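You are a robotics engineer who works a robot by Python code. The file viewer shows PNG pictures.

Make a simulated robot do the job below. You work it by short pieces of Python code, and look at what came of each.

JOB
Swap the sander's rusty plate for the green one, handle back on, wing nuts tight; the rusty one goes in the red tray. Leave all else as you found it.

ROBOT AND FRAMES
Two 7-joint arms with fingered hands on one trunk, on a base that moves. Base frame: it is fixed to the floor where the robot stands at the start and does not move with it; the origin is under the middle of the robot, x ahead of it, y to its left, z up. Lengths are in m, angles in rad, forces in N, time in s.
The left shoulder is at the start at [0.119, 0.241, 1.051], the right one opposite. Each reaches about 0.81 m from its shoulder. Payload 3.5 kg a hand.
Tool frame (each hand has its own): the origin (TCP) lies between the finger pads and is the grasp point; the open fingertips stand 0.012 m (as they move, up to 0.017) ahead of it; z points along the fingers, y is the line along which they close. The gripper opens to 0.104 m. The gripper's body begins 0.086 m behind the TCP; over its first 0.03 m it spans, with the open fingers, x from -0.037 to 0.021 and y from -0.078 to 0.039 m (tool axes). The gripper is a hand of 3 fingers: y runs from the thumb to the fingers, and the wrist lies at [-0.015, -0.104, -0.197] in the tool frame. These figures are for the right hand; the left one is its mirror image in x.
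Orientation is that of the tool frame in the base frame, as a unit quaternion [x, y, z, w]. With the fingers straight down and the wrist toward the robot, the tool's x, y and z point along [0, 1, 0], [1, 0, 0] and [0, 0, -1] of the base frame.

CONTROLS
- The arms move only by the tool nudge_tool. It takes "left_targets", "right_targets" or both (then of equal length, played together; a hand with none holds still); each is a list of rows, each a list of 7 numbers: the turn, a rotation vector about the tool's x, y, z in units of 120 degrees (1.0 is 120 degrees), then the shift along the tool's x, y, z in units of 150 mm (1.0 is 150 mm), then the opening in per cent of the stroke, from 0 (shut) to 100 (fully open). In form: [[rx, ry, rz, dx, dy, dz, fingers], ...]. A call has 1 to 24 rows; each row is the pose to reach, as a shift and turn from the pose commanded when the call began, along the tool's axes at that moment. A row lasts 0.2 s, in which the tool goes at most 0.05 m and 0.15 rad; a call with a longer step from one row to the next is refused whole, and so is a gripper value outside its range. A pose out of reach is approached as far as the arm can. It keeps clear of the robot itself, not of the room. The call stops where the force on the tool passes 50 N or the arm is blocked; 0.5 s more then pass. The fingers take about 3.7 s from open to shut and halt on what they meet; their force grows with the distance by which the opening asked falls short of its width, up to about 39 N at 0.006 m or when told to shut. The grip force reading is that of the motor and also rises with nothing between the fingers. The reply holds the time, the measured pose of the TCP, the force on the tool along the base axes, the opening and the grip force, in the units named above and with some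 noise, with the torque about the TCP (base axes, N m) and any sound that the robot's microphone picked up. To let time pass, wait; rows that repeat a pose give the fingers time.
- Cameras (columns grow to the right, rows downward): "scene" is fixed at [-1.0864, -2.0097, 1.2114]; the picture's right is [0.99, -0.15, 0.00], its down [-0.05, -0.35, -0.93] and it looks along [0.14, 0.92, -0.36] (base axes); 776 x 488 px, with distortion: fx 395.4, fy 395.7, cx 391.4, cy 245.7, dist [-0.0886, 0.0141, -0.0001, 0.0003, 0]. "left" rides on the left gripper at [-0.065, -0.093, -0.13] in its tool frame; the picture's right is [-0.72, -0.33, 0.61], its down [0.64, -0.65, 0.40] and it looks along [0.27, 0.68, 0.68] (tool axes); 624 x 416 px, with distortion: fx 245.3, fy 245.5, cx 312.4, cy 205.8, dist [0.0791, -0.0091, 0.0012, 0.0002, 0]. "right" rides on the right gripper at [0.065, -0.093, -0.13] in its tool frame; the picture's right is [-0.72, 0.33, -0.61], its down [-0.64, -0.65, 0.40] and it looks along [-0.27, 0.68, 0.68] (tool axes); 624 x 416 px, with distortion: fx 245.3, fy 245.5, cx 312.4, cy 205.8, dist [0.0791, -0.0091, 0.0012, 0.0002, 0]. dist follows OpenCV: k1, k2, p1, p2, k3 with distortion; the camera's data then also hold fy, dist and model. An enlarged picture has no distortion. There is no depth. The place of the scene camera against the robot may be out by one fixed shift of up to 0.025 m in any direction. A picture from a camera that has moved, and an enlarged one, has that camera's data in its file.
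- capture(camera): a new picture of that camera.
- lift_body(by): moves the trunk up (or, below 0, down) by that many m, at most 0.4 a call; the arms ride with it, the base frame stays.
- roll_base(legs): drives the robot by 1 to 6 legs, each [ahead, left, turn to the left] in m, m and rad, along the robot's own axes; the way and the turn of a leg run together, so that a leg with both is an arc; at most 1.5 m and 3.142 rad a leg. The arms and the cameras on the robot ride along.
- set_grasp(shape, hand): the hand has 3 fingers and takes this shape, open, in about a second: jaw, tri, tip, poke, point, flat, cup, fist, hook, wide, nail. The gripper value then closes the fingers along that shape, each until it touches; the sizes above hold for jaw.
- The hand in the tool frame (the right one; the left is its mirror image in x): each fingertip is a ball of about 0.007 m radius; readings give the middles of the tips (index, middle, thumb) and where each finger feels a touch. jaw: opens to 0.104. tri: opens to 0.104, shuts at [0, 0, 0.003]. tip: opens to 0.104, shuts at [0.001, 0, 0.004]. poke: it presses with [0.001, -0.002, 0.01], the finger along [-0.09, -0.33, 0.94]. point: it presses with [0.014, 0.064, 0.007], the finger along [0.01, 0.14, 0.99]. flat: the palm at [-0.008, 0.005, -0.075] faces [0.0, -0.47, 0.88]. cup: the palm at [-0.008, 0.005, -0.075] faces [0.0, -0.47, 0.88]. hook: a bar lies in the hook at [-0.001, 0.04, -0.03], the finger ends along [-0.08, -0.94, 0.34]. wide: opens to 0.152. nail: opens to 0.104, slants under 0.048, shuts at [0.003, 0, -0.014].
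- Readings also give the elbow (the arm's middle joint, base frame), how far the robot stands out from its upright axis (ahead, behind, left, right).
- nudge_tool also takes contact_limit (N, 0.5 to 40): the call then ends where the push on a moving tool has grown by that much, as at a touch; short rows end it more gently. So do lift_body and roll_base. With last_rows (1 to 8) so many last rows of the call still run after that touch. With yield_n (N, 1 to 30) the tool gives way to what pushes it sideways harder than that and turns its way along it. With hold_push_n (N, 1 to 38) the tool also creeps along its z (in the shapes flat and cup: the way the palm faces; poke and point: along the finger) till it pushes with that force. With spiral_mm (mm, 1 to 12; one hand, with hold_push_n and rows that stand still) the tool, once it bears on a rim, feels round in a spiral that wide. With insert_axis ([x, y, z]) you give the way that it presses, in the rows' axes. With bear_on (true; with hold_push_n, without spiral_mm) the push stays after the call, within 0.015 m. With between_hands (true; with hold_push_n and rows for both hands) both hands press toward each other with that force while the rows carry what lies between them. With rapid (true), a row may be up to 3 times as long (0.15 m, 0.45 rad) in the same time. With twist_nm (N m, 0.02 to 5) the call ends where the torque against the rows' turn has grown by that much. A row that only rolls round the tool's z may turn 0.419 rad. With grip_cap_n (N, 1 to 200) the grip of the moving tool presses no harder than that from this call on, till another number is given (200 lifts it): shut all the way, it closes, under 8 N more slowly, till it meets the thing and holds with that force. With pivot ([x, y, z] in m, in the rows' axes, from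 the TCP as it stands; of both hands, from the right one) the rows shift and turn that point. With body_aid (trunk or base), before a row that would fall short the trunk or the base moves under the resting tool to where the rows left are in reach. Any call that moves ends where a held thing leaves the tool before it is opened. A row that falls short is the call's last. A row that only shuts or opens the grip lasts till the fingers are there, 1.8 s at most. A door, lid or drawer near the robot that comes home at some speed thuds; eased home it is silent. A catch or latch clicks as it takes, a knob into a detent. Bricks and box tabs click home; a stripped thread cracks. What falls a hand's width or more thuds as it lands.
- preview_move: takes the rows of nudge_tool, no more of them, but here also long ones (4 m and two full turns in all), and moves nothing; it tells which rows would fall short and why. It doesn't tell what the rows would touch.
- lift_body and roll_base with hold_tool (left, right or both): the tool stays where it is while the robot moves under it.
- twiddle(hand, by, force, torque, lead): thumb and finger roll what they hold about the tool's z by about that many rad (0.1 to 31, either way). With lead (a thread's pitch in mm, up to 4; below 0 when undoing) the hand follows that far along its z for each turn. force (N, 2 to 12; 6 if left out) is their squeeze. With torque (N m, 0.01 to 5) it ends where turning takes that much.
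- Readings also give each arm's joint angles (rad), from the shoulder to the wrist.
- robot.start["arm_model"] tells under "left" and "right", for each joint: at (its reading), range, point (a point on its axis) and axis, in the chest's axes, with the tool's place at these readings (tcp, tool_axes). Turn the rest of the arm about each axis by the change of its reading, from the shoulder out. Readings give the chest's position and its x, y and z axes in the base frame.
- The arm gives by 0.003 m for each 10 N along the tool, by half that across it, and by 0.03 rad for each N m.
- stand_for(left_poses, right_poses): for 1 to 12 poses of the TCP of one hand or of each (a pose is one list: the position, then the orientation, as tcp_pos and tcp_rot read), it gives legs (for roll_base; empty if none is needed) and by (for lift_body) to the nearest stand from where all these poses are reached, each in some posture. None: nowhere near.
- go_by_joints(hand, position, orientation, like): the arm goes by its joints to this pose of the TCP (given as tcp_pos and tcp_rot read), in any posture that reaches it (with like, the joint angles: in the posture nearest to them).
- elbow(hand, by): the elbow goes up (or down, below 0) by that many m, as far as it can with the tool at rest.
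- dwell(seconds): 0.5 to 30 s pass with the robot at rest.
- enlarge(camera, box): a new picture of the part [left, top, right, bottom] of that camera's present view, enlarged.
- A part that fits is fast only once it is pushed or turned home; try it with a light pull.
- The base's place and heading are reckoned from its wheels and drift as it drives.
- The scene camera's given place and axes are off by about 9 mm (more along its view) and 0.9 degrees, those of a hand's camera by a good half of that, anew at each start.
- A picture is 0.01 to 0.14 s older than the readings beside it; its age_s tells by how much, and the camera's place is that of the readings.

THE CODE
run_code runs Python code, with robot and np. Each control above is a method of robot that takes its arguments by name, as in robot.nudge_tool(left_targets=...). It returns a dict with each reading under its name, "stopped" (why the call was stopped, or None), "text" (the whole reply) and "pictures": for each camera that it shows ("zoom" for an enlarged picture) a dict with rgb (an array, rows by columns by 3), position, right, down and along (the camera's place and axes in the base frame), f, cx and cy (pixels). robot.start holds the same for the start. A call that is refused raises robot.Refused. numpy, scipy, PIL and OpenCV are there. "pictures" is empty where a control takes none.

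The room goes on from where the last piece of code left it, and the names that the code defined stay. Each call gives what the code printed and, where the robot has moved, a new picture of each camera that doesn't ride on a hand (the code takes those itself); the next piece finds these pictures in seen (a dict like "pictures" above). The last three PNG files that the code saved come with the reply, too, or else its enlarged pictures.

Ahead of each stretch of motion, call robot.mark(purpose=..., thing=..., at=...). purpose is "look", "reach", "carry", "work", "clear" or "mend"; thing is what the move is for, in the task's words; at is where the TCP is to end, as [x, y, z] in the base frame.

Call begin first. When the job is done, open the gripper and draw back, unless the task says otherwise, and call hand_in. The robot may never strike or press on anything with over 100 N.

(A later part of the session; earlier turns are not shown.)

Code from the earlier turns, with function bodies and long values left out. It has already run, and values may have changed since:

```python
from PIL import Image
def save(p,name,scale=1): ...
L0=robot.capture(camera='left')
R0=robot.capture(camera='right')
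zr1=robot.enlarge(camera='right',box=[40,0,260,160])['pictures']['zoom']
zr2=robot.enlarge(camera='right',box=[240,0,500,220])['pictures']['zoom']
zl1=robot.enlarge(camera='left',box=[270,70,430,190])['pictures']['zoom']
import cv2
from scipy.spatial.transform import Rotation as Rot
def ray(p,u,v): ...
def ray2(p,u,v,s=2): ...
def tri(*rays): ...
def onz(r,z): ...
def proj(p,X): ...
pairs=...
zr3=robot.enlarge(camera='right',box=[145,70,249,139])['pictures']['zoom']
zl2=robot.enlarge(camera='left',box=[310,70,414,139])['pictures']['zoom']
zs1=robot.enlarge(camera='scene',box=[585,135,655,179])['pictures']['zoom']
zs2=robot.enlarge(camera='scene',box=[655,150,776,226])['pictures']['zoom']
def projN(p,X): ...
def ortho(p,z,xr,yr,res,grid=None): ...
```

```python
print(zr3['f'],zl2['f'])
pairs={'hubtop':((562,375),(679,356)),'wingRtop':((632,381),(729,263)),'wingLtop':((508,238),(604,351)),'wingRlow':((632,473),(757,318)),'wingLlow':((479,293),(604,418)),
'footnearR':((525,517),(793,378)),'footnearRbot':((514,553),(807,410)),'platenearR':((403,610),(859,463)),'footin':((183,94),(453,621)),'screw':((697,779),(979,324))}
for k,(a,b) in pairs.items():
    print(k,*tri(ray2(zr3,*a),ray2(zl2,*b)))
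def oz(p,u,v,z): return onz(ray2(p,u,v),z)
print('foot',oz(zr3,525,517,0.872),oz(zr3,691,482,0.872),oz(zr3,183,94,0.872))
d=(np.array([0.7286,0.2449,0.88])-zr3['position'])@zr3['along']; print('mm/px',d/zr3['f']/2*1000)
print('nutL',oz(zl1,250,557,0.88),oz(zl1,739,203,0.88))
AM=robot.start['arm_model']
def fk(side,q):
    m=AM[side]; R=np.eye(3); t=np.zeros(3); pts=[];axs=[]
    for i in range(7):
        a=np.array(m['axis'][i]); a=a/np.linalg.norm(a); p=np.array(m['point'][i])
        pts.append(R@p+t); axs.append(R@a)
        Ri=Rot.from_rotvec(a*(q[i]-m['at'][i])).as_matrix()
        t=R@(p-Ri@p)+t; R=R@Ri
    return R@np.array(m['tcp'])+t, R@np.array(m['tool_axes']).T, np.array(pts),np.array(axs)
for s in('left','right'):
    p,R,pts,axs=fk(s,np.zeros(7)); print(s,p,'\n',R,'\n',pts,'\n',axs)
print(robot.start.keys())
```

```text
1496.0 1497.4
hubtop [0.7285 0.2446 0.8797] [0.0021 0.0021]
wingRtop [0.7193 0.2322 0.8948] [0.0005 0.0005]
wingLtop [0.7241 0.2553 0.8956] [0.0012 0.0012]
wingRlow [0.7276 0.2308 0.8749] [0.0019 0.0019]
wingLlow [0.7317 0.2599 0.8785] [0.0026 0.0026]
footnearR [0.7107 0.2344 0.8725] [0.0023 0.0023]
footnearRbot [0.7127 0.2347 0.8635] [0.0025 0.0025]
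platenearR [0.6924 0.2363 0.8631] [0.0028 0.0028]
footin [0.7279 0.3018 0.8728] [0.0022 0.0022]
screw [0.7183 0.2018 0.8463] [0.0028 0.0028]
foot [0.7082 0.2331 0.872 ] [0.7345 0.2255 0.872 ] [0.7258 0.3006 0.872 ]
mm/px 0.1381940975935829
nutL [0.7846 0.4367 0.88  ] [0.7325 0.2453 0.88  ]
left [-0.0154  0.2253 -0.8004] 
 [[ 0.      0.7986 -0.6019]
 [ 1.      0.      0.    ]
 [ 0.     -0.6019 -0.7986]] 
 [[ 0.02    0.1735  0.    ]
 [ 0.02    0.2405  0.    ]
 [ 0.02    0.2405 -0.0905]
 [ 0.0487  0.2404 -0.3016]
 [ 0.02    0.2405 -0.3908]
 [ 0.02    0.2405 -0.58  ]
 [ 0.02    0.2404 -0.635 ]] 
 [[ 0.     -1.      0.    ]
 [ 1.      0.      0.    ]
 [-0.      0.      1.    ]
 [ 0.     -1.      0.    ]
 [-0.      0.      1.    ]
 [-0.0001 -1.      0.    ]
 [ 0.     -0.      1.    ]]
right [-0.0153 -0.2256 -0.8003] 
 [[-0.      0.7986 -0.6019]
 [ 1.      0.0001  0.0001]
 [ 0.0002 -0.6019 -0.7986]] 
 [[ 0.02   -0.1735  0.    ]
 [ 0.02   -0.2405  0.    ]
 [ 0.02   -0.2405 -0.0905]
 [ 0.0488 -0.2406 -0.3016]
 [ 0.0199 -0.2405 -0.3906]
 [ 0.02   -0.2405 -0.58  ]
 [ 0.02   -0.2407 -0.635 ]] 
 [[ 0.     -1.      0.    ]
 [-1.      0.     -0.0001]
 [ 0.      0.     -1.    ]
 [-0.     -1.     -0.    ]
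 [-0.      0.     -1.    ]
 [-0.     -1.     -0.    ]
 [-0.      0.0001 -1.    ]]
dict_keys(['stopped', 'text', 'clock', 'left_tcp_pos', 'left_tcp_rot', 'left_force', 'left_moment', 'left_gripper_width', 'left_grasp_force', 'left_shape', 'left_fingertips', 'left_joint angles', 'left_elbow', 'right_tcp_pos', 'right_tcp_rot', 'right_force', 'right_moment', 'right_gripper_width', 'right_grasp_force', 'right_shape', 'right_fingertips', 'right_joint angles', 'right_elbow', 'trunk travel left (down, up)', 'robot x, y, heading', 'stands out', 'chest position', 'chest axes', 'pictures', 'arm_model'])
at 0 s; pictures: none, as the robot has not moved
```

```python
def Rdown(yaw):
    # tool y (thumb->fingers) points along heading yaw, z down
    c,s=np.cos(yaw),np.sin(yaw)
    return np.array([[-s,c,0],[c,s,0],[0,0,-1.]]).T
def pose7(p,R): return list(map(float,p))+list(map(float,Rot.from_matrix(R).as_quat()))
def ik(side,p,R,q0,cp,cR,it=60):
    pc=cR.T@(p-cp); Rc=cR.T@R; q=np.array(q0,float); rg=np.array(AM[side]['range'])
    for i in range(it):
        t,Rt,pts,axs=fk(side,q)
        e=np.r_[pc-t,0.3*Rot.from_matrix(Rc@Rt.T).as_rotvec()]
        if np.linalg.norm(e)<2e-4: return q,True
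        J=np.vstack([np.cross(axs,t-pts).T,0.3*axs.T])
        w=np.ones(7)
        for _ in range(3):
            Jw=J*w; dq=w*(Jw.T@np.linalg.solve(Jw@Jw.T+1e-4*np.eye(6),e))
            hit=((q<=rg[:,0]+0.051)&(dq<0))|((q>=rg[:,1]-0.051)&(dq>0))
            if not hit.any(): break
            w[hit]=0
        n=np.abs(dq).max()
        if n>0.3: dq*=0.3/n
        q=np.clip(q+dq,rg[:,0]+0.05,rg[:,1]-0.05)
    return q,False
TH=-0.24
U=np.array([np.cos(TH),np.sin(TH),0]); V=np.array([-np.sin(TH),np.cos(TH),0])
nutR=np.array([0.7286,0.2448,0.88]); nutL=np.array([0.781,0.437,0.88])
for n,p in dict(nutR=nutR,nutL=nutL,gp=np.array([0.678,0.02,0.85]),tray=np.array([0.81,-0.46,0.86]),edge=np.array([0.59,0.19,0]),t2=np.array([0.36,0.725,0]),t2b=np.array([0.5,0.69,0]),knob=np.array([0.9085,0.266,0]),card=np.array([0.893,0.195,0])).items(): print(n,p@U,p@V)
ya=-0.265
for rng in ([-1.57,-0.8,0,0.8,1.57],[-2.4,-1.6,-0.8,0,0.75],[-3.14,-2.4,-1.6,-0.8,0]):
    r=robot.stand_for(left_poses=[pose7(n,Rdown(ya+a)) for n in(nutL,nutR) for a in rng])
    print(rng,r['text'])
r=robot.stand_for(left_poses=[pose7(n,Rdown(ya)) for n in(nutL,nutR)],right_poses=[pose7([0.81,-0.46,0.87],Rdown(ya))]); print(r['text'])
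r=robot.stand_for(right_poses=[pose7([0.81,-0.46,0.87],Rdown(ya)),pose7((nutL+nutR)/2,Rdown(ya))]); print(r['text'])
print(robot.start['pictures']['scene'].keys())
S0=robot.start['pictures']['scene']
for n,(u,v) in dict(leg1=(570,264),leg2=(657,374),leg3=(427,252)).items():
    p=onz(ray(S0,u,v),0); print(n,p,p@U,p@V)
p=onz(ray2(L0['pictures']['left'],800,548),0); print(p,p@U,p@V)
```

```text
nutR 0.6495272455278263 0.41097366985858713
nutL 0.6547389106107774 0.6101204462499291
gp 0.6538130944211334 0.18058914021463784
tray 0.896126967786626 -0.25427634102595464
edge 0.5279259061415419 0.324798764813895
t2 0.17734726678705806 0.7897929772814899
t2b 0.32165417519129197 0.7890745158614677
knob 0.8192316515234511 0.47432873741969167
card 0.8210527993895713 0.40167935049557696
[-1.57, -0.8, 0, 0.8, 1.57] legs: [[0.225, 0.15, 0.0], [0.0, 0.0, -0.262]]
by: 0.0
[-2.4, -1.6, -0.8, 0, 0.75] legs: [[0.3, 0.15, 0.0]]
by: 0.0
[-3.14, -2.4, -1.6, -0.8, 0] legs: [[0.225, 0.225, 0.0], [0.0, 0.0, -0.262]]
by: -0.1
legs: [[0.15, 0.0, 0.0]]
by: -0.1
legs: [[0.3, 0.15, 0.0], [0.0, 0.0, 0.262]]
by: 0.0
dict_keys(['position', 'right', 'down', 'along', 'f', 'cx', 'cy', 'fy', 'dist', 'model', 'age_s', 'rgb'])
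leg1 [0.7017 0.5236 0.    ] 0.5570821272576301 0.6754089192107108
leg2 [ 0.3834 -0.7577  0.    ] 0.5524837949785038 -0.6448694007897783
leg3 [-0.3444  0.9379  0.    ] -0.5574225763533028 0.8291548969725007
[0.7383 0.5604 0.    ] 0.5838956061512584 0.7197850323730545
at 0 s; pictures: scene
```

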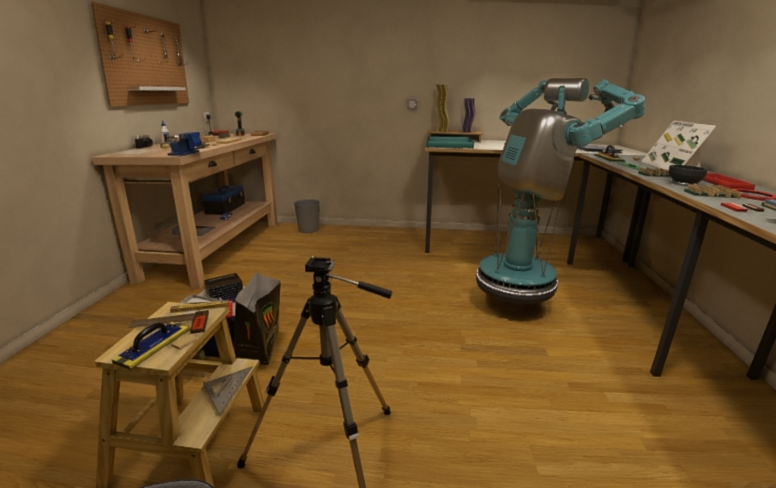

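```python
cp0=np.array(robot.start['chest position']); cR0=np.array(robot.start['chest axes']).T
def chest(bx,by,h):
    Rz=Rot.from_rotvec([0,0,h]).as_matrix()
    return np.array([bx,by,0])+Rz@(cp0-np.array([-0.0015,0.0009,0])), Rz@cR0
def track(side,q,cp,cR,p1,R1,n=15):
    t,Rt,_,_=fk(side,q); p0=cp+cR@t; R0_=cR@Rt; rv=Rot.from_matrix(R1@R0_.T).as_rotvec()
    for s in np.linspace(0,1,n+1)[1:]:
        q,ok=ik(side,p0+s*(p1-p0),Rot.from_rotvec(rv*s).as_matrix()@R0_,q,cp,cR)
    return q,ok
def yawrange(side,q,cp,cR,p):
    q,ok=track(side,q,cp,cR,p,Rdown(ya))
    if not ok: return None
    out=[]
    for sg in(-1,1):
        qq=q.copy();a=0
        while abs(a)<3.2:
            q2,ok=ik(side,p,Rdown(ya+a+sg*0.1),qq,cp,cR)
            if not ok: break
            qq=q2;a+=sg*0.1
        out.append(round(a,1))
    return out,np.round(q,2),np.round(cp+cR@fk(side,q)[2][3],2)
ql=robot.start['left_joint angles']; qr=robot.start['right_joint angles']
for st in[(0.23,0.197,0),(0.25,0.17,0),(0.25,0.17,-0.1),(0.27,0.15,0),(0.25,0.17,0.1)]:
    cp,cR=chest(*st); print(st, 'u',np.array([st[0],st[1],0])@U)
    print('  L nutL',yawrange('left',ql,cp,cR,nutL)); print('  L nutR',yawrange('left',ql,cp,cR,nutR)); print('  R nutR',yawrange('right',qr,cp,cR,nutR))
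    print('  L handle',yawrange('left',ql,cp,cR,(nutL+nutR)/2+[0,0,0.05]))
    print('  R mid',yawrange('right',qr,cp,cR,(nutL+nutR)/2)); print('  R green',yawrange('right',qr,cp,cR,np.array([0.678,0.02,0.85]))); print('  R tray',yawrange('right',qr,cp,cR,np.array([0.81,-0.47,0.86])))
```

```text
(0.23, 0.197, 0) u 0.1765803168098213
  L nutL ([-0.4, 3.2], array([ 1.24,  0.96, -0.72,  2.11, -2.12,  1.5 , -2.51]), array([0.52, 0.67, 0.96]))
  L nutR ([-0.8, 3.2], array([ 1.48,  0.44, -1.09,  2.18, -2.34,  1.81, -2.  ]), array([0.62, 0.54, 0.96]))
  R nutR ([-1.1, 1.5], array([ 1.99,  0.02, -1.61,  1.79, -2.03,  1.79, -1.15]), array([ 0.65, -0.02,  1.09]))
  L handle ([-0.6, 3.2], array([ 1.46,  0.67, -0.82,  2.18, -2.14,  1.79, -2.25]), array([0.59, 0.61, 0.98]))
  R mid ([-0.1, 1.4], array([ 1.99, -0.31, -1.63,  1.29, -2.03,  1.69, -1.31]), array([0.63, 0.08, 1.09]))
  R green None
  R tray None
(0.25, 0.17, 0) u 0.20242504722039453
  L nutL ([-0.3, 3.2], array([ 1.2 ,  1.1 , -0.7 ,  2.17, -2.04,  1.42, -2.52]), array([0.51, 0.67, 0.98]))
  L nutR ([-0.8, 3.2], array([ 1.41,  0.51, -1.02,  2.3 , -2.32,  1.86, -2.  ]), array([0.63, 0.54, 0.95]))
  R nutR ([-0.8, 1.6], array([ 2.  , -0.08, -1.61,  1.75, -2.  ,  1.81, -1.1 ]), array([ 0.67, -0.02,  1.09]))
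  L handle ([-0.6, 3.2], array([ 1.42,  0.78, -0.76,  2.27, -2.08,  1.79, -2.25]), array([0.59, 0.61, 0.97]))
  R mid None
  R green None
  R tray None
(0.25, 0.17, -0.1) u 0.20242504722039453
  L nutL ([-0.3, 3.2], array([ 1.18,  1.38, -0.75,  2.25, -1.96,  1.26, -2.46]), array([0.5 , 0.68, 1.02]))
  L nutR ([-0.9, 3.2], array([ 1.34,  0.63, -0.92,  2.41, -2.31,  1.92, -1.98]), array([0.64, 0.53, 0.94]))
  R nutR ([-0.4, 1.5], array([ 2.01, -0.21, -1.61,  1.63, -2.01,  1.75, -1.18]), array([ 0.64, -0.02,  1.1 ]))
  L handle ([-0.6, 3.2], array([ 1.35,  0.95, -0.67,  2.36, -2.02,  1.77, -2.21]), array([0.59, 0.61, 0.98]))
  R mid None
  R green ([-3.2, 0.1], array([ 1.89,  0.56, -1.63,  2.44, -2.16,  1.8 , -1.16]), array([ 0.6 , -0.25,  1.06]))
  R tray None
(0.27, 0.15, 0) u 0.22660585924597781
  L nutL ([-0.3, 3.2], array([ 1.19,  1.25, -0.72,  2.23, -1.97,  1.33, -2.52]), array([0.49, 0.67, 1.  ]))
  L nutR ([-0.8, 3.2], array([ 1.36,  0.56, -0.95,  2.41, -2.31,  1.91, -2.  ]), array([0.63, 0.53, 0.94]))
  R nutR ([-0.6, 1.6], array([ 2.01, -0.16, -1.61,  1.73, -1.98,  1.83, -1.05]), array([ 0.68, -0.02,  1.1 ]))
  L handle ([-0.6, 3.2], array([ 1.38,  0.87, -0.71,  2.35, -2.02,  1.77, -2.25]), array([0.59, 0.61, 0.98]))
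  R mid None
  R green None
  R tray None
(0.25, 0.17, 0.1) u 0.20242504722039453
  L nutL ([-0.3, 3.2], array([ 1.26,  0.88, -0.74,  2.08, -2.11,  1.5 , -2.58]), array([0.51, 0.66, 0.95]))
  L nutR ([-0.8, 3.2], array([ 1.48,  0.39, -1.1 ,  2.2 , -2.32,  1.79, -2.03]), array([0.61, 0.54, 0.96]))
  R nutR ([-1.6, 1.6], array([ 1.99,  0.05, -1.61,  1.87, -1.99,  1.86, -1.02]), array([ 0.69, -0.01,  1.09]))
  L handle ([-0.6, 3.2], array([ 1.48,  0.62, -0.84,  2.17, -2.13,  1.77, -2.29]), array([0.58, 0.6 , 0.97]))
  R mid ([-0.2, 1.6], array([ 2.  , -0.26, -1.63,  1.37, -2.01,  1.76, -1.19]), array([0.66, 0.07, 1.09]))
  R green None
  R tray None
at 0 s; pictures: none, as the robot has not moved
```

```python
RG=np.array(AM['left']['range'])
_p0,_R0,_pts0,_ax0=fk('left',np.zeros(7))
def rx(a): c,s=np.cos(a),np.sin(a);o=np.ones_like(a);z=0*o;return np.moveaxis(np.array([[o,z,z],[z,c,-s],[z,s,c]]),[0,1],[-2,-1])
def ry(a): c,s=np.cos(a),np.sin(a);o=np.ones_like(a);z=0*o;return np.moveaxis(np.array([[c,z,s],[z,o,z],[-s,z,c]]),[0,1],[-2,-1])
def rz(a): c,s=np.cos(a),np.sin(a);o=np.ones_like(a);z=0*o;return np.moveaxis(np.array([[c,-s,z],[s,c,z],[z,z,o]]),[0,1],[-2,-1])
SW=np.linspace(-np.pi,np.pi,90,endpoint=False)
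_S=_pts0[1]; _E=_pts0[3]-_S; _F=_pts0[5]-_pts0[3]; _Wt=_R0.T@(_pts0[5]-_p0)
_q4=np.linspace(0.2,2.8,500); _d4=np.linalg.norm(_E+ry(-_q4)@_F,axis=1)
def aik(side,p,R,cp,cR):
    pc=cR.T@(p-cp); Rc=cR.T@R
    if side=='right':
        M=np.diag([1,-1,1.]); pc=M@pc; Rc=M@Rc@np.diag([-1,1,1.])
    W=pc+Rc@_Wt-_S; d=np.linalg.norm(W)
    if d>_d4[0] or d<_d4[-1]: return None
    q4=np.interp(-d,-_d4,_q4); w0=_E+ry(np.array(-q4))@_F; w0/=np.linalg.norm(w0); w=W/d
    ax=np.cross(w0,w); A=Rot.from_rotvec(ax/np.linalg.norm(ax)*np.arccos(w0@w)).as_matrix()
    Rs=Rot.from_rotvec(SW[:,None]*w).as_matrix()@A
    e=Rot.from_matrix(Rs).as_euler('YXZ'); Q=np.zeros((len(SW),7)); Q[:,0]=-e[:,0];Q[:,1]=e[:,1];Q[:,2]=e[:,2];Q[:,3]=q4
    Rw=np.swapaxes(Rs@ry(np.array(-q4)),1,2)@(Rc@_R0.T)
    e=Rot.from_matrix(Rw).as_euler('ZYZ'); wr=lambda a:(a+np.pi)%(2*np.pi)-np.pi
    Q[:,4]=wr(e[:,0]+np.pi);Q[:,5]=e[:,1];Q[:,6]=wr(e[:,2]+np.pi)
    Q2=Q.copy(); Q2[:,0]=wr(Q[:,0]+np.pi);Q2[:,1]=wr(np.pi-Q[:,1]);Q2[:,2]=wr(Q[:,2]+np.pi)
    Q=np.vstack([Q,Q2]); El=Rs@_E+_S
    if side=='right': El=El*[1,-1,1]
    El=cp+El@cR.T; El=np.vstack([El,El])
    m=np.minimum(Q-RG[:,0],RG[:,1]-Q); m[:,3]=np.minimum(m[:,3],(_d4[0]-d)*8)
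    m=m.min(1); m[El[:,2]<0.95]=-1
    return Q,m,El
def marg(side,p,R,cp,cR):
    r=aik(side,np.array(p),R,cp,cR)
    return -1 if r is None else r[1].max()
Q,m,El=aik('right',np.array(robot.start['right_tcp_pos']),Rdown(0),cp0,cR0); i=np.abs(Q-qr).sum(1).argmin(); print(Q[i],qr,m[i],m.max(),Q[m.argmax()])
mid=(nutL+nutR)/2
tasks=[('left',nutL,ya),('left',nutL,ya+1.5),('left',mid+[0,0,0.05],ya),('right',nutR,ya),('right',nutR,ya+1.2),('right',mid,ya),('right',mid+[0,0,0.06],ya),('right',[0.678,0.02,0.85],-0.15),('right',[0.80,-0.46,0.86],-0.24),('right',[0.80,-0.46,0.95],-0.24)]
res=[]
for dz in(0,0.1,0.2):
  for bx in np.arange(0.1,0.32,0.025):
    for by in np.arange(0.05,0.3,0.025):
      for h in(-0.24,-0.12,0,0.12):
        cp,cR=chest(bx,by,h); cp=cp+[0,0,dz]
        ms=[marg(s,p,Rdown(y),cp,cR) for s,p,y in tasks]
        res.append((min(ms),dz,bx,by,h,np.round(ms,2)))
res.sort(key=lambda r:-r[0])
for dz in(0,0.1,0.2):
    for r in [r for r in res if r[1]==dz][:6]: print(np.round(r[:5],3),r[5])
```

```text
[ 2.277   0.0882 -1.2536  1.6474 -1.7768  1.8774 -1.6495] [2.295, 0.093, -1.274, 1.644, -1.759, 1.857, -1.644] 0.12968139436917192 0.39672866850948196 [ 2.5703  0.133  -1.5848  1.6474 -1.4988  1.5609 -1.628 ]
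[0.1   0.    0.15  0.175 0.12 ] [0.45 0.42 0.72 0.48 0.43 0.15 0.13 0.18 0.16 0.1 ]
[0.089 0.    0.175 0.175 0.12 ] [0.53 0.41 0.69 0.47 0.56 0.18 0.16 0.09 0.3  0.24]
[0.08 0.   0.2  0.2  0.  ] [0.53 0.36 0.46 0.41 0.54 0.09 0.08 0.09 0.24 0.17]
[0.067 0.    0.175 0.2   0.12 ] [0.61 0.41 0.71 0.54 0.53 0.27 0.26 0.07 0.15 0.09]
[0.053 0.    0.175 0.15  0.12 ] [0.45 0.41 0.68 0.41 0.57 0.07 0.05 0.12 0.45 0.38]
[0.034 0.    0.175 0.2   0.   ] [0.62 0.38 0.56 0.41 0.41 0.06 0.05 0.19 0.1  0.03]
[0.167 0.1   0.175 0.175 0.12 ] [0.64 0.46 0.66 0.47 0.64 0.17 0.18 0.17 0.24 0.3 ]
[0.102 0.1   0.15  0.175 0.12 ] [0.57 0.48 0.78 0.48 0.57 0.14 0.15 0.26 0.1  0.16]
[0.092 0.1   0.175 0.2   0.12 ] [0.7  0.46 0.68 0.52 0.62 0.26 0.27 0.15 0.09 0.15]
[0.084 0.1   0.225 0.2   0.   ] [0.45 0.39 0.32 0.39 0.65 0.1  0.1  0.08 0.3  0.37]
[0.082 0.1   0.2   0.2   0.   ] [0.56 0.41 0.43 0.4  0.64 0.08 0.09 0.17 0.17 0.24]
[0.082 0.1   0.2   0.15  0.12 ] [0.61 0.45 0.54 0.4  0.72 0.08 0.09 0.11 0.52 0.59]
[0.099 0.2   0.275 0.175 0.12 ] [0.35 0.42 0.31 0.37 0.28 0.17 0.18 0.1  0.48 0.65]
[0.09  0.2   0.2   0.175 0.12 ] [0.54 0.51 0.48 0.45 0.5  0.14 0.17 0.09 0.16 0.36]
[0.077 0.2   0.25  0.175 0.12 ] [0.4  0.45 0.36 0.39 0.34 0.17 0.18 0.08 0.39 0.6 ]
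[0.076 0.2   0.275 0.15  0.12 ] [0.4  0.42 0.32 0.32 0.3  0.08 0.09 0.13 0.47 0.64]
[0.076 0.2   0.3   0.15  0.12 ] [0.36 0.4  0.23 0.29 0.24 0.08 0.08 0.09 0.76 0.64]
[0.07 0.2  0.25 0.15 0.12] [0.45 0.45 0.37 0.35 0.36 0.07 0.09 0.15 0.5  0.64]
at 0 s; pictures: none, as the robot has not moved
```

```python
res=[]
for dz in(0,0.1):
  for bx in np.arange(0.05,0.25,0.02):
    for by in np.arange(0.09,0.24,0.02):
      for h in(0.12,0.24,0.36,0.48):
        cp,cR=chest(bx,by,h); cp=cp+[0,0,dz]
        ms=[marg(s,p,Rdown(y),cp,cR) for s,p,y in tasks]
        res.append((min(ms),dz,bx,by,h,np.round(ms,2)))
res.sort(key=lambda r:-r[0])
for dz in(0,0.1):
    for r in [r for r in res if r[1]==dz][:6]: print(np.round(r[:5],3),r[5])
def row(p0,R0_,p,R,g):
    return list(map(float,Rot.from_matrix(R0_.T@R).as_rotvec()/(2*np.pi/3)))+list(map(float,R0_.T@(np.array(p)-p0)/0.15))+[float(g)]
def prev_at(st,side,poses,dz=0):
    Rz=Rot.from_rotvec([0,0,st[2]]).as_matrix()
    p0=np.array(robot.start[side+'_tcp_pos']); R0_=Rot.from_quat(robot.start[side+'_tcp_rot']).as_matrix()
    rows=[row(p0,R0_,Rz.T@(np.array(p)-[st[0],st[1],dz]),Rz.T@Rdown(y),50) for p,y in poses]
    return robot.preview_move(**{side+'_targets':rows})
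for st,dz in[((0.15,0.175,0.12),0),((0.175,0.175,0.12),0.1)]:
    print(prev_at(st,'right',[(p,y) for s,p,y in tasks if s=='right'],dz)['text'])
    print(prev_at(st,'left',[(p,y) for s,p,y in tasks if s=='left'],dz)['text'])
```

```text
[0.164 0.    0.13  0.15  0.24 ] [0.2  0.29 0.51 0.55 0.47 0.25 0.23 0.17 0.23 0.16]
[0.134 0.    0.13  0.13  0.24 ] [0.13 0.31 0.46 0.51 0.48 0.16 0.14 0.19 0.34 0.27]
[0.117 0.    0.15  0.13  0.24 ] [0.21 0.47 0.54 0.5  0.58 0.19 0.17 0.12 0.46 0.39]
[0.113 0.    0.17  0.17  0.12 ] [0.5  0.42 0.71 0.47 0.54 0.15 0.14 0.11 0.3  0.24]
[0.11 0.   0.15 0.17 0.12] [0.44 0.43 0.71 0.47 0.44 0.13 0.11 0.19 0.19 0.13]
[0.093 0.    0.17  0.19  0.12 ] [0.56 0.43 0.72 0.51 0.52 0.23 0.22 0.09 0.19 0.12]
[0.174 0.1   0.15  0.13  0.24 ] [0.3  0.43 0.66 0.5  0.67 0.17 0.19 0.19 0.39 0.46]
[0.17 0.1  0.15 0.15 0.24] [0.39 0.41 0.7  0.53 0.64 0.26 0.27 0.17 0.27 0.34]
[0.166 0.1   0.13  0.15  0.24 ] [0.27 0.26 0.65 0.55 0.57 0.24 0.25 0.24 0.17 0.23]
[0.151 0.1   0.15  0.17  0.24 ] [0.47 0.39 0.74 0.55 0.63 0.34 0.35 0.15 0.16 0.22]
[0.143 0.1   0.15  0.09  0.36 ] [0.19 0.2  0.46 0.53 0.72 0.24 0.25 0.14 0.62 0.69]
[0.142 0.1   0.13  0.13  0.24 ] [0.18 0.27 0.6  0.51 0.6  0.14 0.16 0.26 0.28 0.34]
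right hand would fall short: row 6, 7 (row 6: joint 7 at its end (1 is at the shoulder); short by 0.055 m and 0.017 rad; another posture of the arm reaches the last pose; with body_aid the robot looks for a place from which the rows are in reach)
right fingertips at the last pose, as now bent (base frame): [[0.624, -0.723, 0.947], [0.619, -0.739, 0.946], [0.512, -0.687, 0.948]]
every row is in reach
left fingertips at the last pose, as now bent (base frame): [[0.672, 0.065, 0.927], [0.679, 0.08, 0.926], [0.566, 0.114, 0.928]]
right hand would fall short: row 6, 7 (row 6: joint 7 at its end (1 is at the shoulder); short by 0.046 m and 0.0 rad; another posture of the arm reaches the last pose; with body_aid the robot looks for a place from which the rows are in reach)
right fingertips at the last pose, as now bent (base frame): [[0.599, -0.72, 0.847], [0.594, -0.736, 0.846], [0.488, -0.684, 0.848]]
every row is in reach
left fingertips at the last pose, as now bent (base frame): [[0.647, 0.068, 0.827], [0.654, 0.083, 0.826], [0.541, 0.117, 0.828]]
at 0 s; pictures: scene
```

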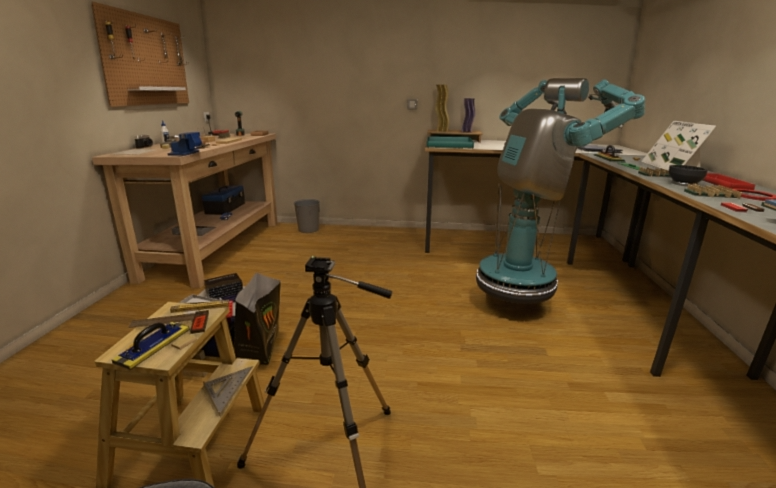

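```python
def marg(side,p,R,cp,cR):
    r=aik(side,np.array(p),R,cp,cR)
    if r is None: return -1
    m=r[1].copy(); m[r[0][:,6]>1.5]=-1
    return m.max()
res=[]
for dz in(0,0.1):
  for bx in np.arange(0.1,0.3,0.025):
    for by in np.arange(0.09,0.27,0.025):
      for h in(-0.12,0,0.12,0.24):
        cp,cR=chest(bx,by,h); cp=cp+[0,0,dz]
        ms=[marg(s,p,Rdown(y),cp,cR) for s,p,y in tasks]
        res.append((min(ms),dz,bx,by,h,np.round(ms,2)))
res.sort(key=lambda r:-r[0])
for dz in(0,0.1):
    for r in [r for r in res if r[1]==dz][:3]: print(np.round(r[:5],3),r[5])
res=[]
for dz in(0,):
  for bx in np.arange(0.1,0.3,0.025):
    for by in np.arange(0.15,0.42,0.025):
      for h in(-0.24,-0.12,0,0.12):
        cp,cR=chest(bx,by,h); cp=cp+[0,0,dz]
        ms=[marg(s,p,Rdown(y),cp,cR) for s,p,y in tasks[:8]]
        res.append((min(ms[:7]),dz,bx,by,h,np.round(ms,2)))
res.sort(key=lambda r:-r[0])
for r in res[:14]: print(np.round(r[:5],3),r[5])
```

```text
[0.019 0.    0.2   0.09  0.24 ] [0.23 0.46 0.58 0.38 0.71 0.05 0.03 0.02 0.15 0.09]
[-0.008  0.     0.175  0.09   0.24 ] [ 0.15  0.47  0.51  0.39  0.69  0.02 -0.01  0.1   0.13  0.07]
[-0.031  0.     0.2    0.115  0.24 ] [ 0.33  0.46  0.65  0.43  0.64  0.16  0.14 -0.03  0.02 -0.02]
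[0.032 0.1   0.2   0.09  0.24 ] [0.35 0.52 0.68 0.37 0.7  0.03 0.05 0.1  0.61 0.53]
[0.032 0.1   0.225 0.09  0.24 ] [0.43 0.5  0.57 0.35 0.65 0.05 0.06 0.03 0.65 0.76]
[0.028 0.1   0.2   0.115 0.24 ] [0.47 0.5  0.68 0.43 0.67 0.15 0.16 0.06 0.54 0.03]
[0.4  0.   0.2  0.25 0.12] [ 0.66  0.4   0.65  0.51  0.48  0.43  0.42 -0.04]
[0.4   0.    0.175 0.25  0.12 ] [0.72 0.4  0.76 0.56 0.44 0.43 0.42 0.05]
[0.396 0.    0.2   0.275 0.12 ] [ 0.67  0.4   0.69  0.44  0.44  0.48  0.49 -0.04]
[0.38  0.    0.225 0.25  0.12 ] [ 0.54  0.4   0.54  0.43  0.38  0.41  0.42 -0.14]
[0.379 0.    0.2   0.3   0.12 ] [ 0.69  0.38  0.7   0.38  0.41  0.55  0.54 -0.02]
[0.376 0.    0.225 0.3   0.   ] [ 0.44  0.38  0.49  0.43  0.44  0.42  0.43 -0.02]
[0.375 0.    0.175 0.275 0.12 ] [0.77 0.39 0.75 0.53 0.37 0.49 0.49 0.06]
[0.37  0.    0.225 0.325 0.   ] [ 0.46  0.38  0.54  0.37  0.37  0.49  0.5  -0.  ]
[0.354 0.    0.225 0.275 0.   ] [ 0.42  0.37  0.45  0.49  0.48  0.35  0.36 -0.03]
[0.353 0.    0.2   0.225 0.12 ] [ 0.65  0.4   0.62  0.57  0.52  0.36  0.35 -0.04]
[0.351 0.    0.2   0.275 0.   ] [0.53 0.38 0.54 0.58 0.4  0.35 0.35 0.06]
[0.35  0.    0.225 0.225 0.12 ] [ 0.54  0.4   0.51  0.5   0.42  0.35  0.35 -0.13]
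[0.348 0.    0.175 0.225 0.12 ] [0.67 0.4  0.73 0.56 0.49 0.36 0.35 0.05]
[0.343 0.    0.225 0.275 0.12 ] [ 0.55  0.4   0.58  0.36  0.34  0.48  0.48 -0.13]
at 0 s; pictures: none, as the robot has not moved
```

```python
robot.mark(purpose='reach',thing='wing nuts of the sander',at=[0.68,0.31,1.08])
r=robot.roll_base(legs=[[0.19,0.27,0.0]]); print(r['text']); last=r
def cap(c): return robot.capture(camera=c)['pictures'][c]
def zoom_at(c,X,w=104,base=None):
    b=base or cap(c); u,v=proj(b,X); H,W=b['rgb'].shape[:2]; h=w*H/W
    u=np.clip(u,w/2,W-w/2); v=np.clip(v,h/2,H-h/2)
    z=robot.enlarge(camera=c,box=[int(round(u-w/2)),int(round(v-h/2)),int(round(u+w/2)),int(round(v+h/2))])['pictures']['zoom']; z['cam']=c
    return z
L1=cap('left');R1=cap('right'); save(L1,'l.png',2); save(R1,'r.png',2)
```

```text
clock: 2.4
left_tcp_pos: [0.5465, 0.6624, 1.085]
left_tcp_rot: [0.708, 0.707, -0.001, 0.001]
left_force: [1.2, 0.1, 0.2]
left_moment: [-0.05, 0.0, -0.01]
left_gripper_width: 0.1036
left_grasp_force: 0.0
left_shape: jaw
left_fingertips: [[-0.0057, 0.0583, 0.0034], [0.0114, 0.0582, 0.004], [0.0007, -0.059, 0.0018]]
left_joint angles: [1.477, 1.714, -0.232, 2.197, -1.279, 1.756, -2.543]
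left_elbow: [0.2813, 0.8072, 1.0902]
right_tcp_pos: [0.6779, 0.3093, 1.0805]
right_tcp_rot: [0.708, 0.706, 0.0, -0.001]
right_force: [0.4, 0.0, 0.4]
right_moment: [-0.03, 0.04, 0.04]
right_gripper_width: 0.1037
right_grasp_force: 0.0
right_shape: jaw
right_fingertips: [[0.0061, 0.0587, 0.0032], [-0.0109, 0.0591, 0.0049], [0.0, -0.0595, 0.0027]]
right_joint angles: [2.295, 0.093, -1.274, 1.644, -1.759, 1.857, -1.644]
right_elbow: [0.5795, 0.0276, 1.1882]
trunk travel left (down, up): [-0.151, 0.603]
robot x, y, heading: [0.1901, 0.2671, -0.004]
stands out: [0.564, 0.24, 0.609, 0.304]
chest position: [0.2886, 0.2699, 1.0566]
chest axes: [[0.9609, -0.0016, -0.277], [0.0016, 1.0, -0.0003], [0.277, -0.0001, 0.9609]]
at 2 s; pictures: scene, l.png, r.png
```

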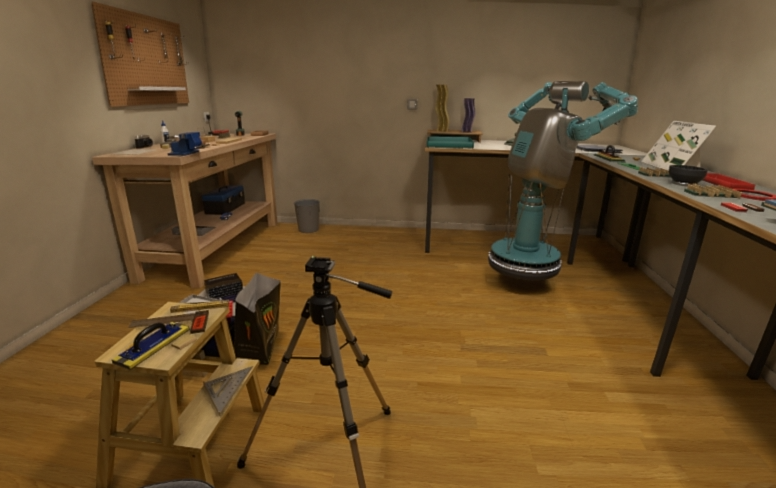

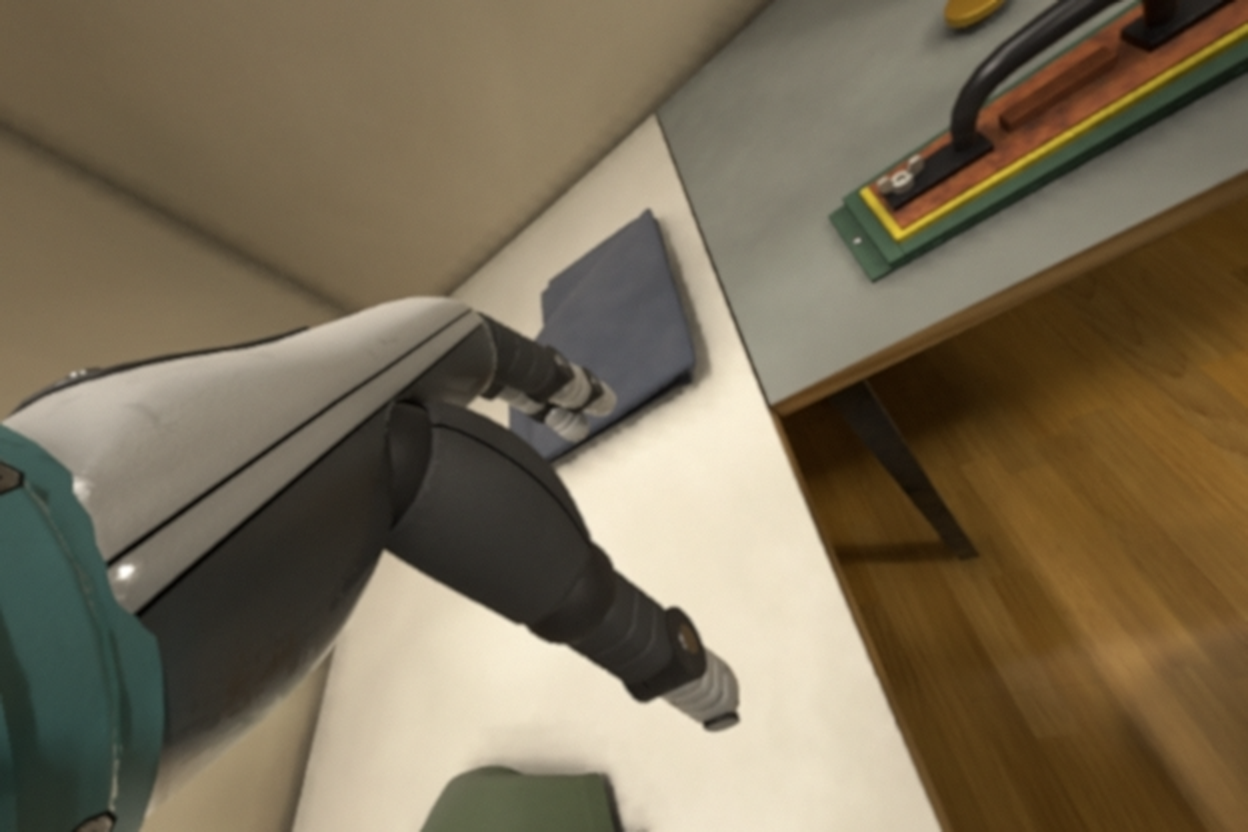

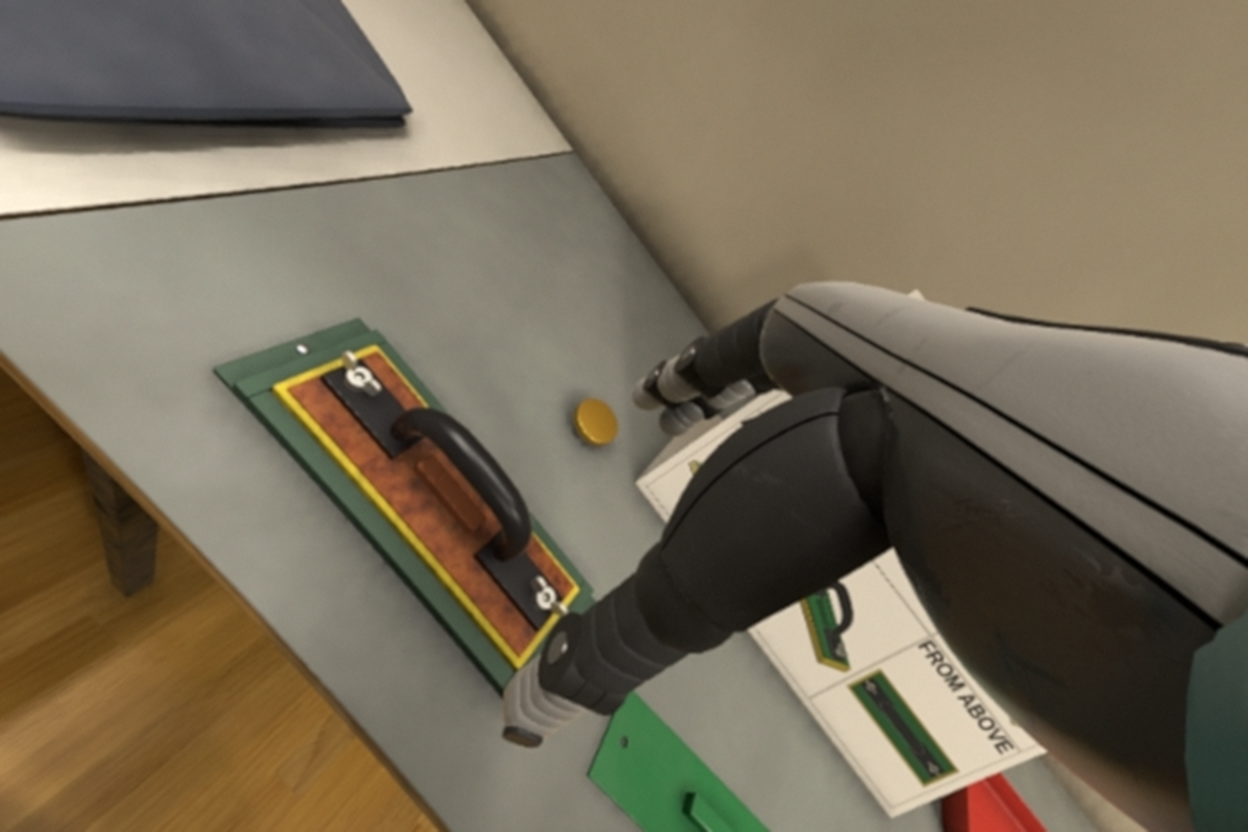

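```python
a1=zoom_at('right',nutL);a2=zoom_at('right',nutR);a3=zoom_at('left',nutL)
save(a1,'a.png',2);save(a2,'b.png',2);save(a3,'c.png',2)
for a in(a1,a2,a3): print({k:v for k,v in a.items() if k!='rgb'})
r=robot.capture(camera='right'); print(r.keys())
```

```text
{'position': array([0.5849, 0.3731, 1.21  ]), 'right': array([ 0.323 , -0.7206,  0.6135]), 'down': array([-0.6538, -0.6386, -0.4057]), 'along': array([ 0.6842, -0.2701, -0.6775]), 'f': 1469.3, 'cx': 1104.0, 'cy': 359.6, 'age_s': 0.025, 'cam': 'right'}
{'position': array([0.5849, 0.3731, 1.21  ]), 'right': array([ 0.323 , -0.7206,  0.6135]), 'down': array([-0.6538, -0.6386, -0.4057]), 'along': array([ 0.6842, -0.2701, -0.6775]), 'f': 1492.9, 'cx': 577.7, 'cy': -299.0, 'age_s': 0.025, 'cam': 'right'}
{'position': array([0.4528, 0.5993, 1.214 ]), 'right': array([-0.3274, -0.7197, -0.6122]), 'down': array([-0.6521,  0.641 , -0.4048]), 'along': array([ 0.6837,  0.2667, -0.6792]), 'f': 1479.2, 'cx': -456.2, 'cy': 869.2, 'age_s': 0.021, 'cam': 'left'}
dict_keys(['stopped', 'text', 'taken', 'pictures'])
at 2 s; pictures: a.png, b.png, c.png
```

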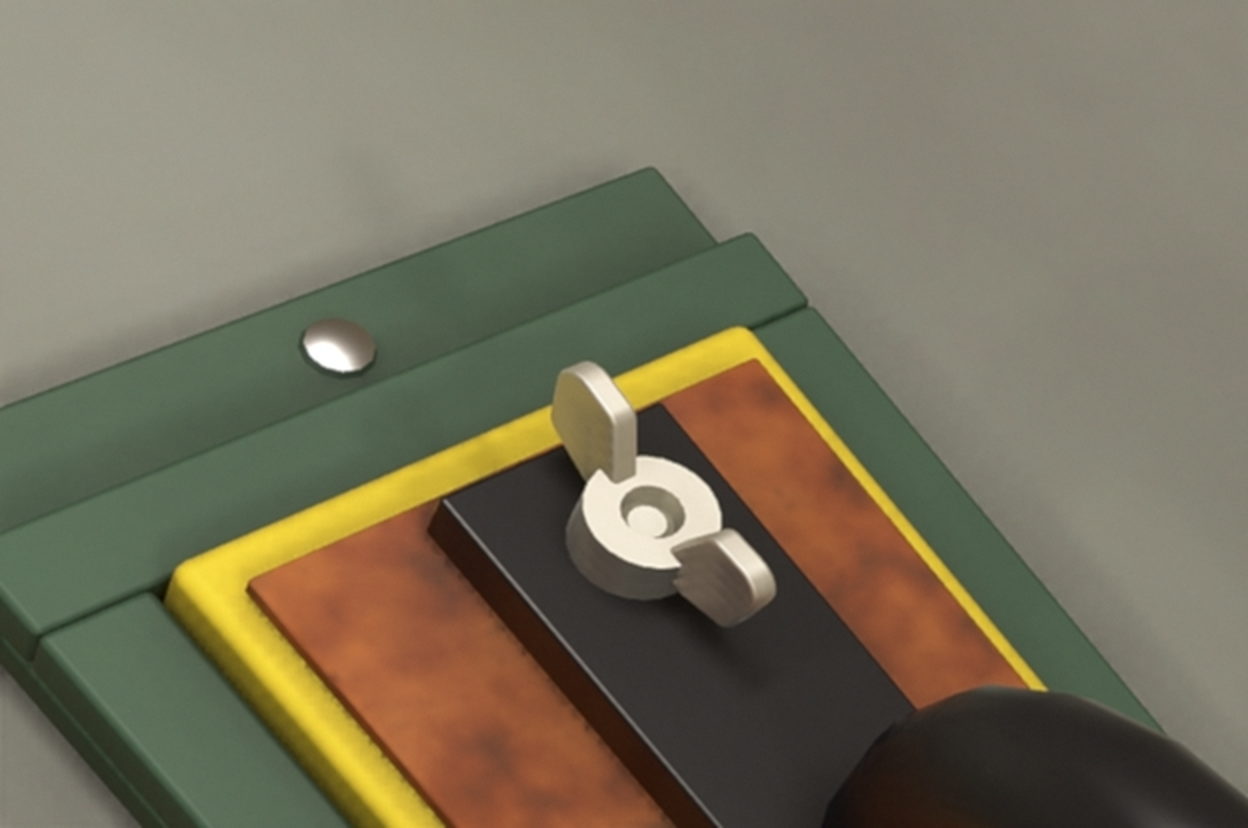

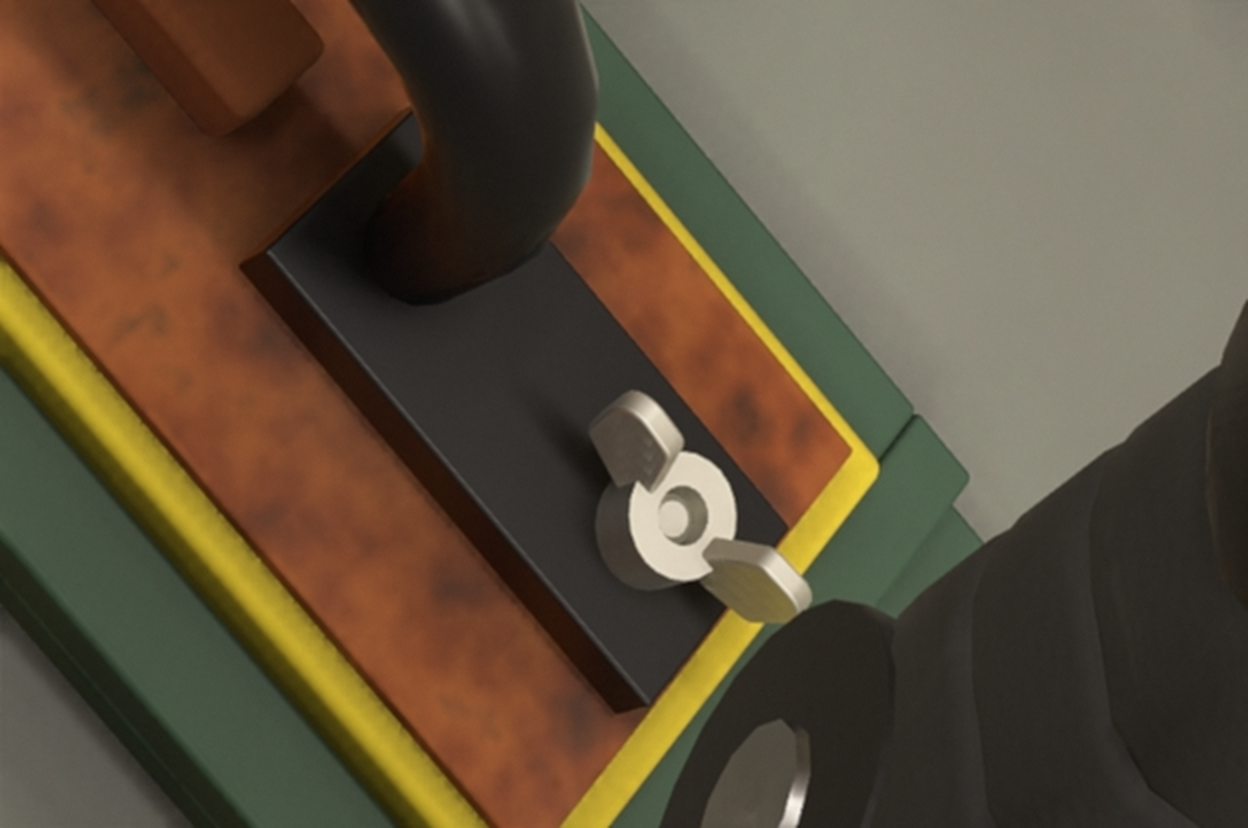

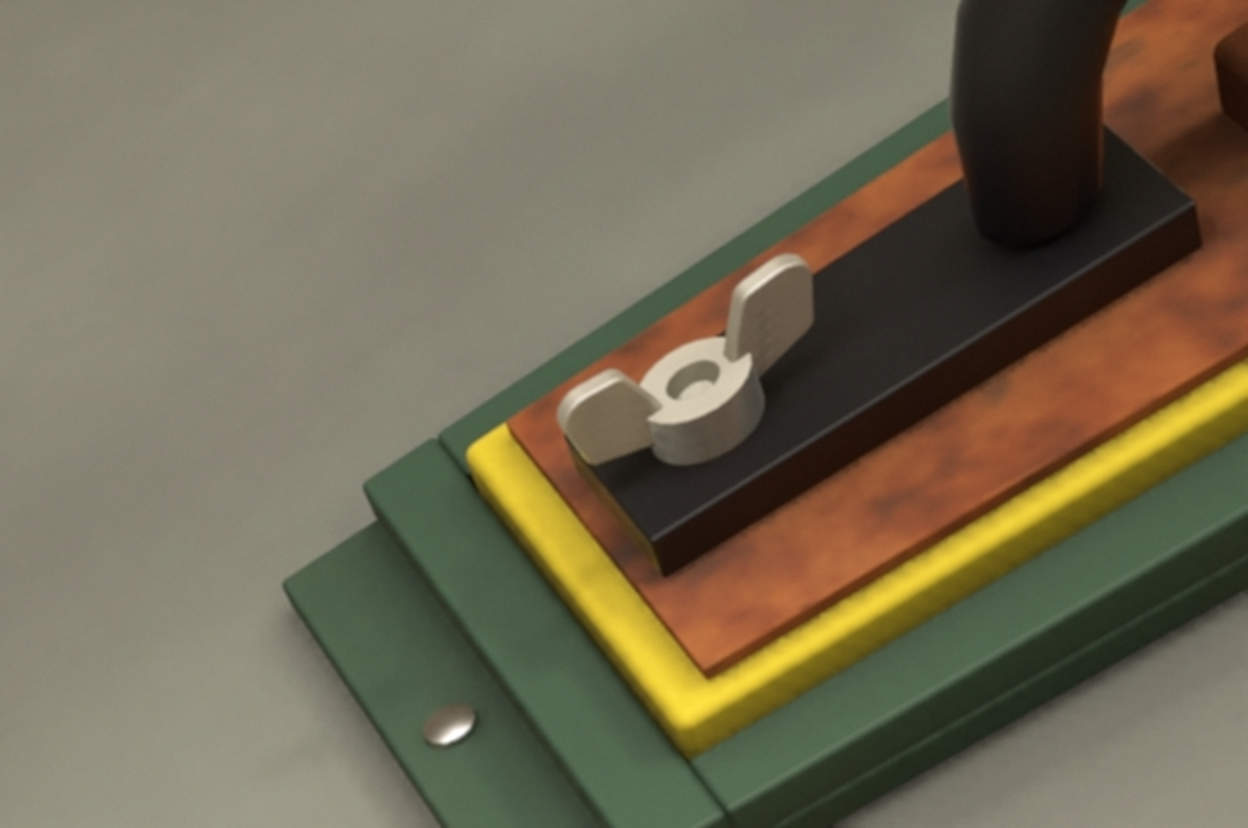

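```python
for c in('left','right'):
    for i in range(4):
        p=cap(c); print(c,p['position'],p['along'])
print('nutL',*tri(ray2(a1,653,512),ray2(a3,693,380)))
print('screwL',*tri(ray2(a1,339,347),ray2(a3,450,725)))
print('footLnear',*tri(ray2(a1,444,501),ray2(a3,653,542)))
print('plateLnear',*tri(ray2(a1,251,580),ray2(a3,705,669)))
print('nutR R-R',*tri(ray2(a2,683,515),ray2(zr3,562,375)))
print('footR R-R',*tri(ray2(a2,649,706),ray2(zr3,525,517)))
print('footRin R-R',*tri(ray2(a2,268,250),ray2(zr3,183,94)))
print('nutL L-L',*tri(ray2(zl1,250,557),ray2(a3,693,380)))
ims=[]
for a,(u,v) in((a1,(653,512)),(a2,(683,515)),(a3,(693,380))):
    c=oz(a,u,v,0.88); print(c)
    ims.append(ortho(a,0.88,(c[0]-0.025,c[0]+0.025),(c[1]-0.025,c[1]+0.025),0.0001,0.005)[:500,:500])
Image.fromarray(np.hstack(ims)).save('a.png')
def planeview(p,O,e1,e2,r1,r2,res,grid=0.005):
    a=np.arange(r1[0],r1[1],res); b=np.arange(r2[1],r2[0],-res)
    A,B=np.meshgrid(a,b); u,v=projN(p,O+A[...,None]*e1+B[...,None]*e2)
    im=cv2.remap(np.asarray(p['rgb']).astype(np.uint8),u.astype(np.float32),v.astype(np.float32),cv2.INTER_CUBIC)
    if grid:
        ov=im.copy()
        for x in np.arange(np.ceil(r1[0]/grid)*grid,r1[1],grid):
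            c=int(round((x-r1[0])/res)); cv2.line(ov,(c,0),(c,im.shape[0]),(255,0,0) if abs(x)<1e-6 else(0,255,255),1)
        for y in np.arange(np.ceil(r2[0]/grid)*grid,r2[1],grid):
            c=int(round((r2[1]-y)/res)); cv2.line(ov,(0,c),(im.shape[1],c),(255,0,0) if abs(y)<1e-6 else(0,255,255),1)
        im=cv2.addWeighted(im,0.65,ov,0.35,0)
    return im
Z=np.array([0,0,1.])
c=oz(a3,693,380,0.88); e=np.array([0.26,0.966,0])
Image.fromarray(planeview(a3,c,-e,Z,(-0.025,0.025),(-0.025,0.02),0.00006)).save('b.png')
c=(oz(zl1,250,557,0.88)+oz(zl1,739,203,0.88))/2
Image.fromarray(planeview(zl1,c,-e,Z,(-0.13,0.13),(-0.05,0.08),0.0002,0.01)).save('c.png')
```

```text
left [0.4528 0.5993 1.214 ] [ 0.6837  0.2667 -0.6792]
left [0.4528 0.5993 1.214 ] [ 0.6837  0.2667 -0.6792]
left [0.4528 0.5993 1.214 ] [ 0.6837  0.2667 -0.6792]
left [0.4528 0.5993 1.214 ] [ 0.6837  0.2667 -0.6792]
right [0.5849 0.3731 1.21  ] [ 0.6842 -0.2701 -0.6775]
right [0.5849 0.3731 1.21  ] [ 0.6842 -0.2701 -0.6775]
right [0.5849 0.3731 1.21  ] [ 0.6842 -0.2701 -0.6775]
right [0.5849 0.3731 1.21  ] [ 0.6842 -0.2701 -0.6775]
nutL [0.7789 0.428  0.8768] [0.0025 0.0025]
screwL [0.789  0.4712 0.8453] [0.0025 0.0025]
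footLnear [0.7685 0.4451 0.8686] [0.0025 0.0025]
plateLnear [0.7507 0.453  0.8616] [0.0026 0.0026]
nutR R-R [0.7177 0.2383 0.8901] [0.0019 0.0019]
footR R-R [0.7008 0.2286 0.8823] [0.0018 0.0018]
footRin R-R [0.7186 0.2945 0.8817] [0.0019 0.0019]
nutL L-L [0.7711 0.4341 0.8884] [0.0003 0.0003]
[0.7745 0.4261 0.88  ]
[0.7237 0.2327 0.88  ]
[0.7788 0.4301 0.88  ]
at 2 s; pictures: a.png, b.png, c.png
```

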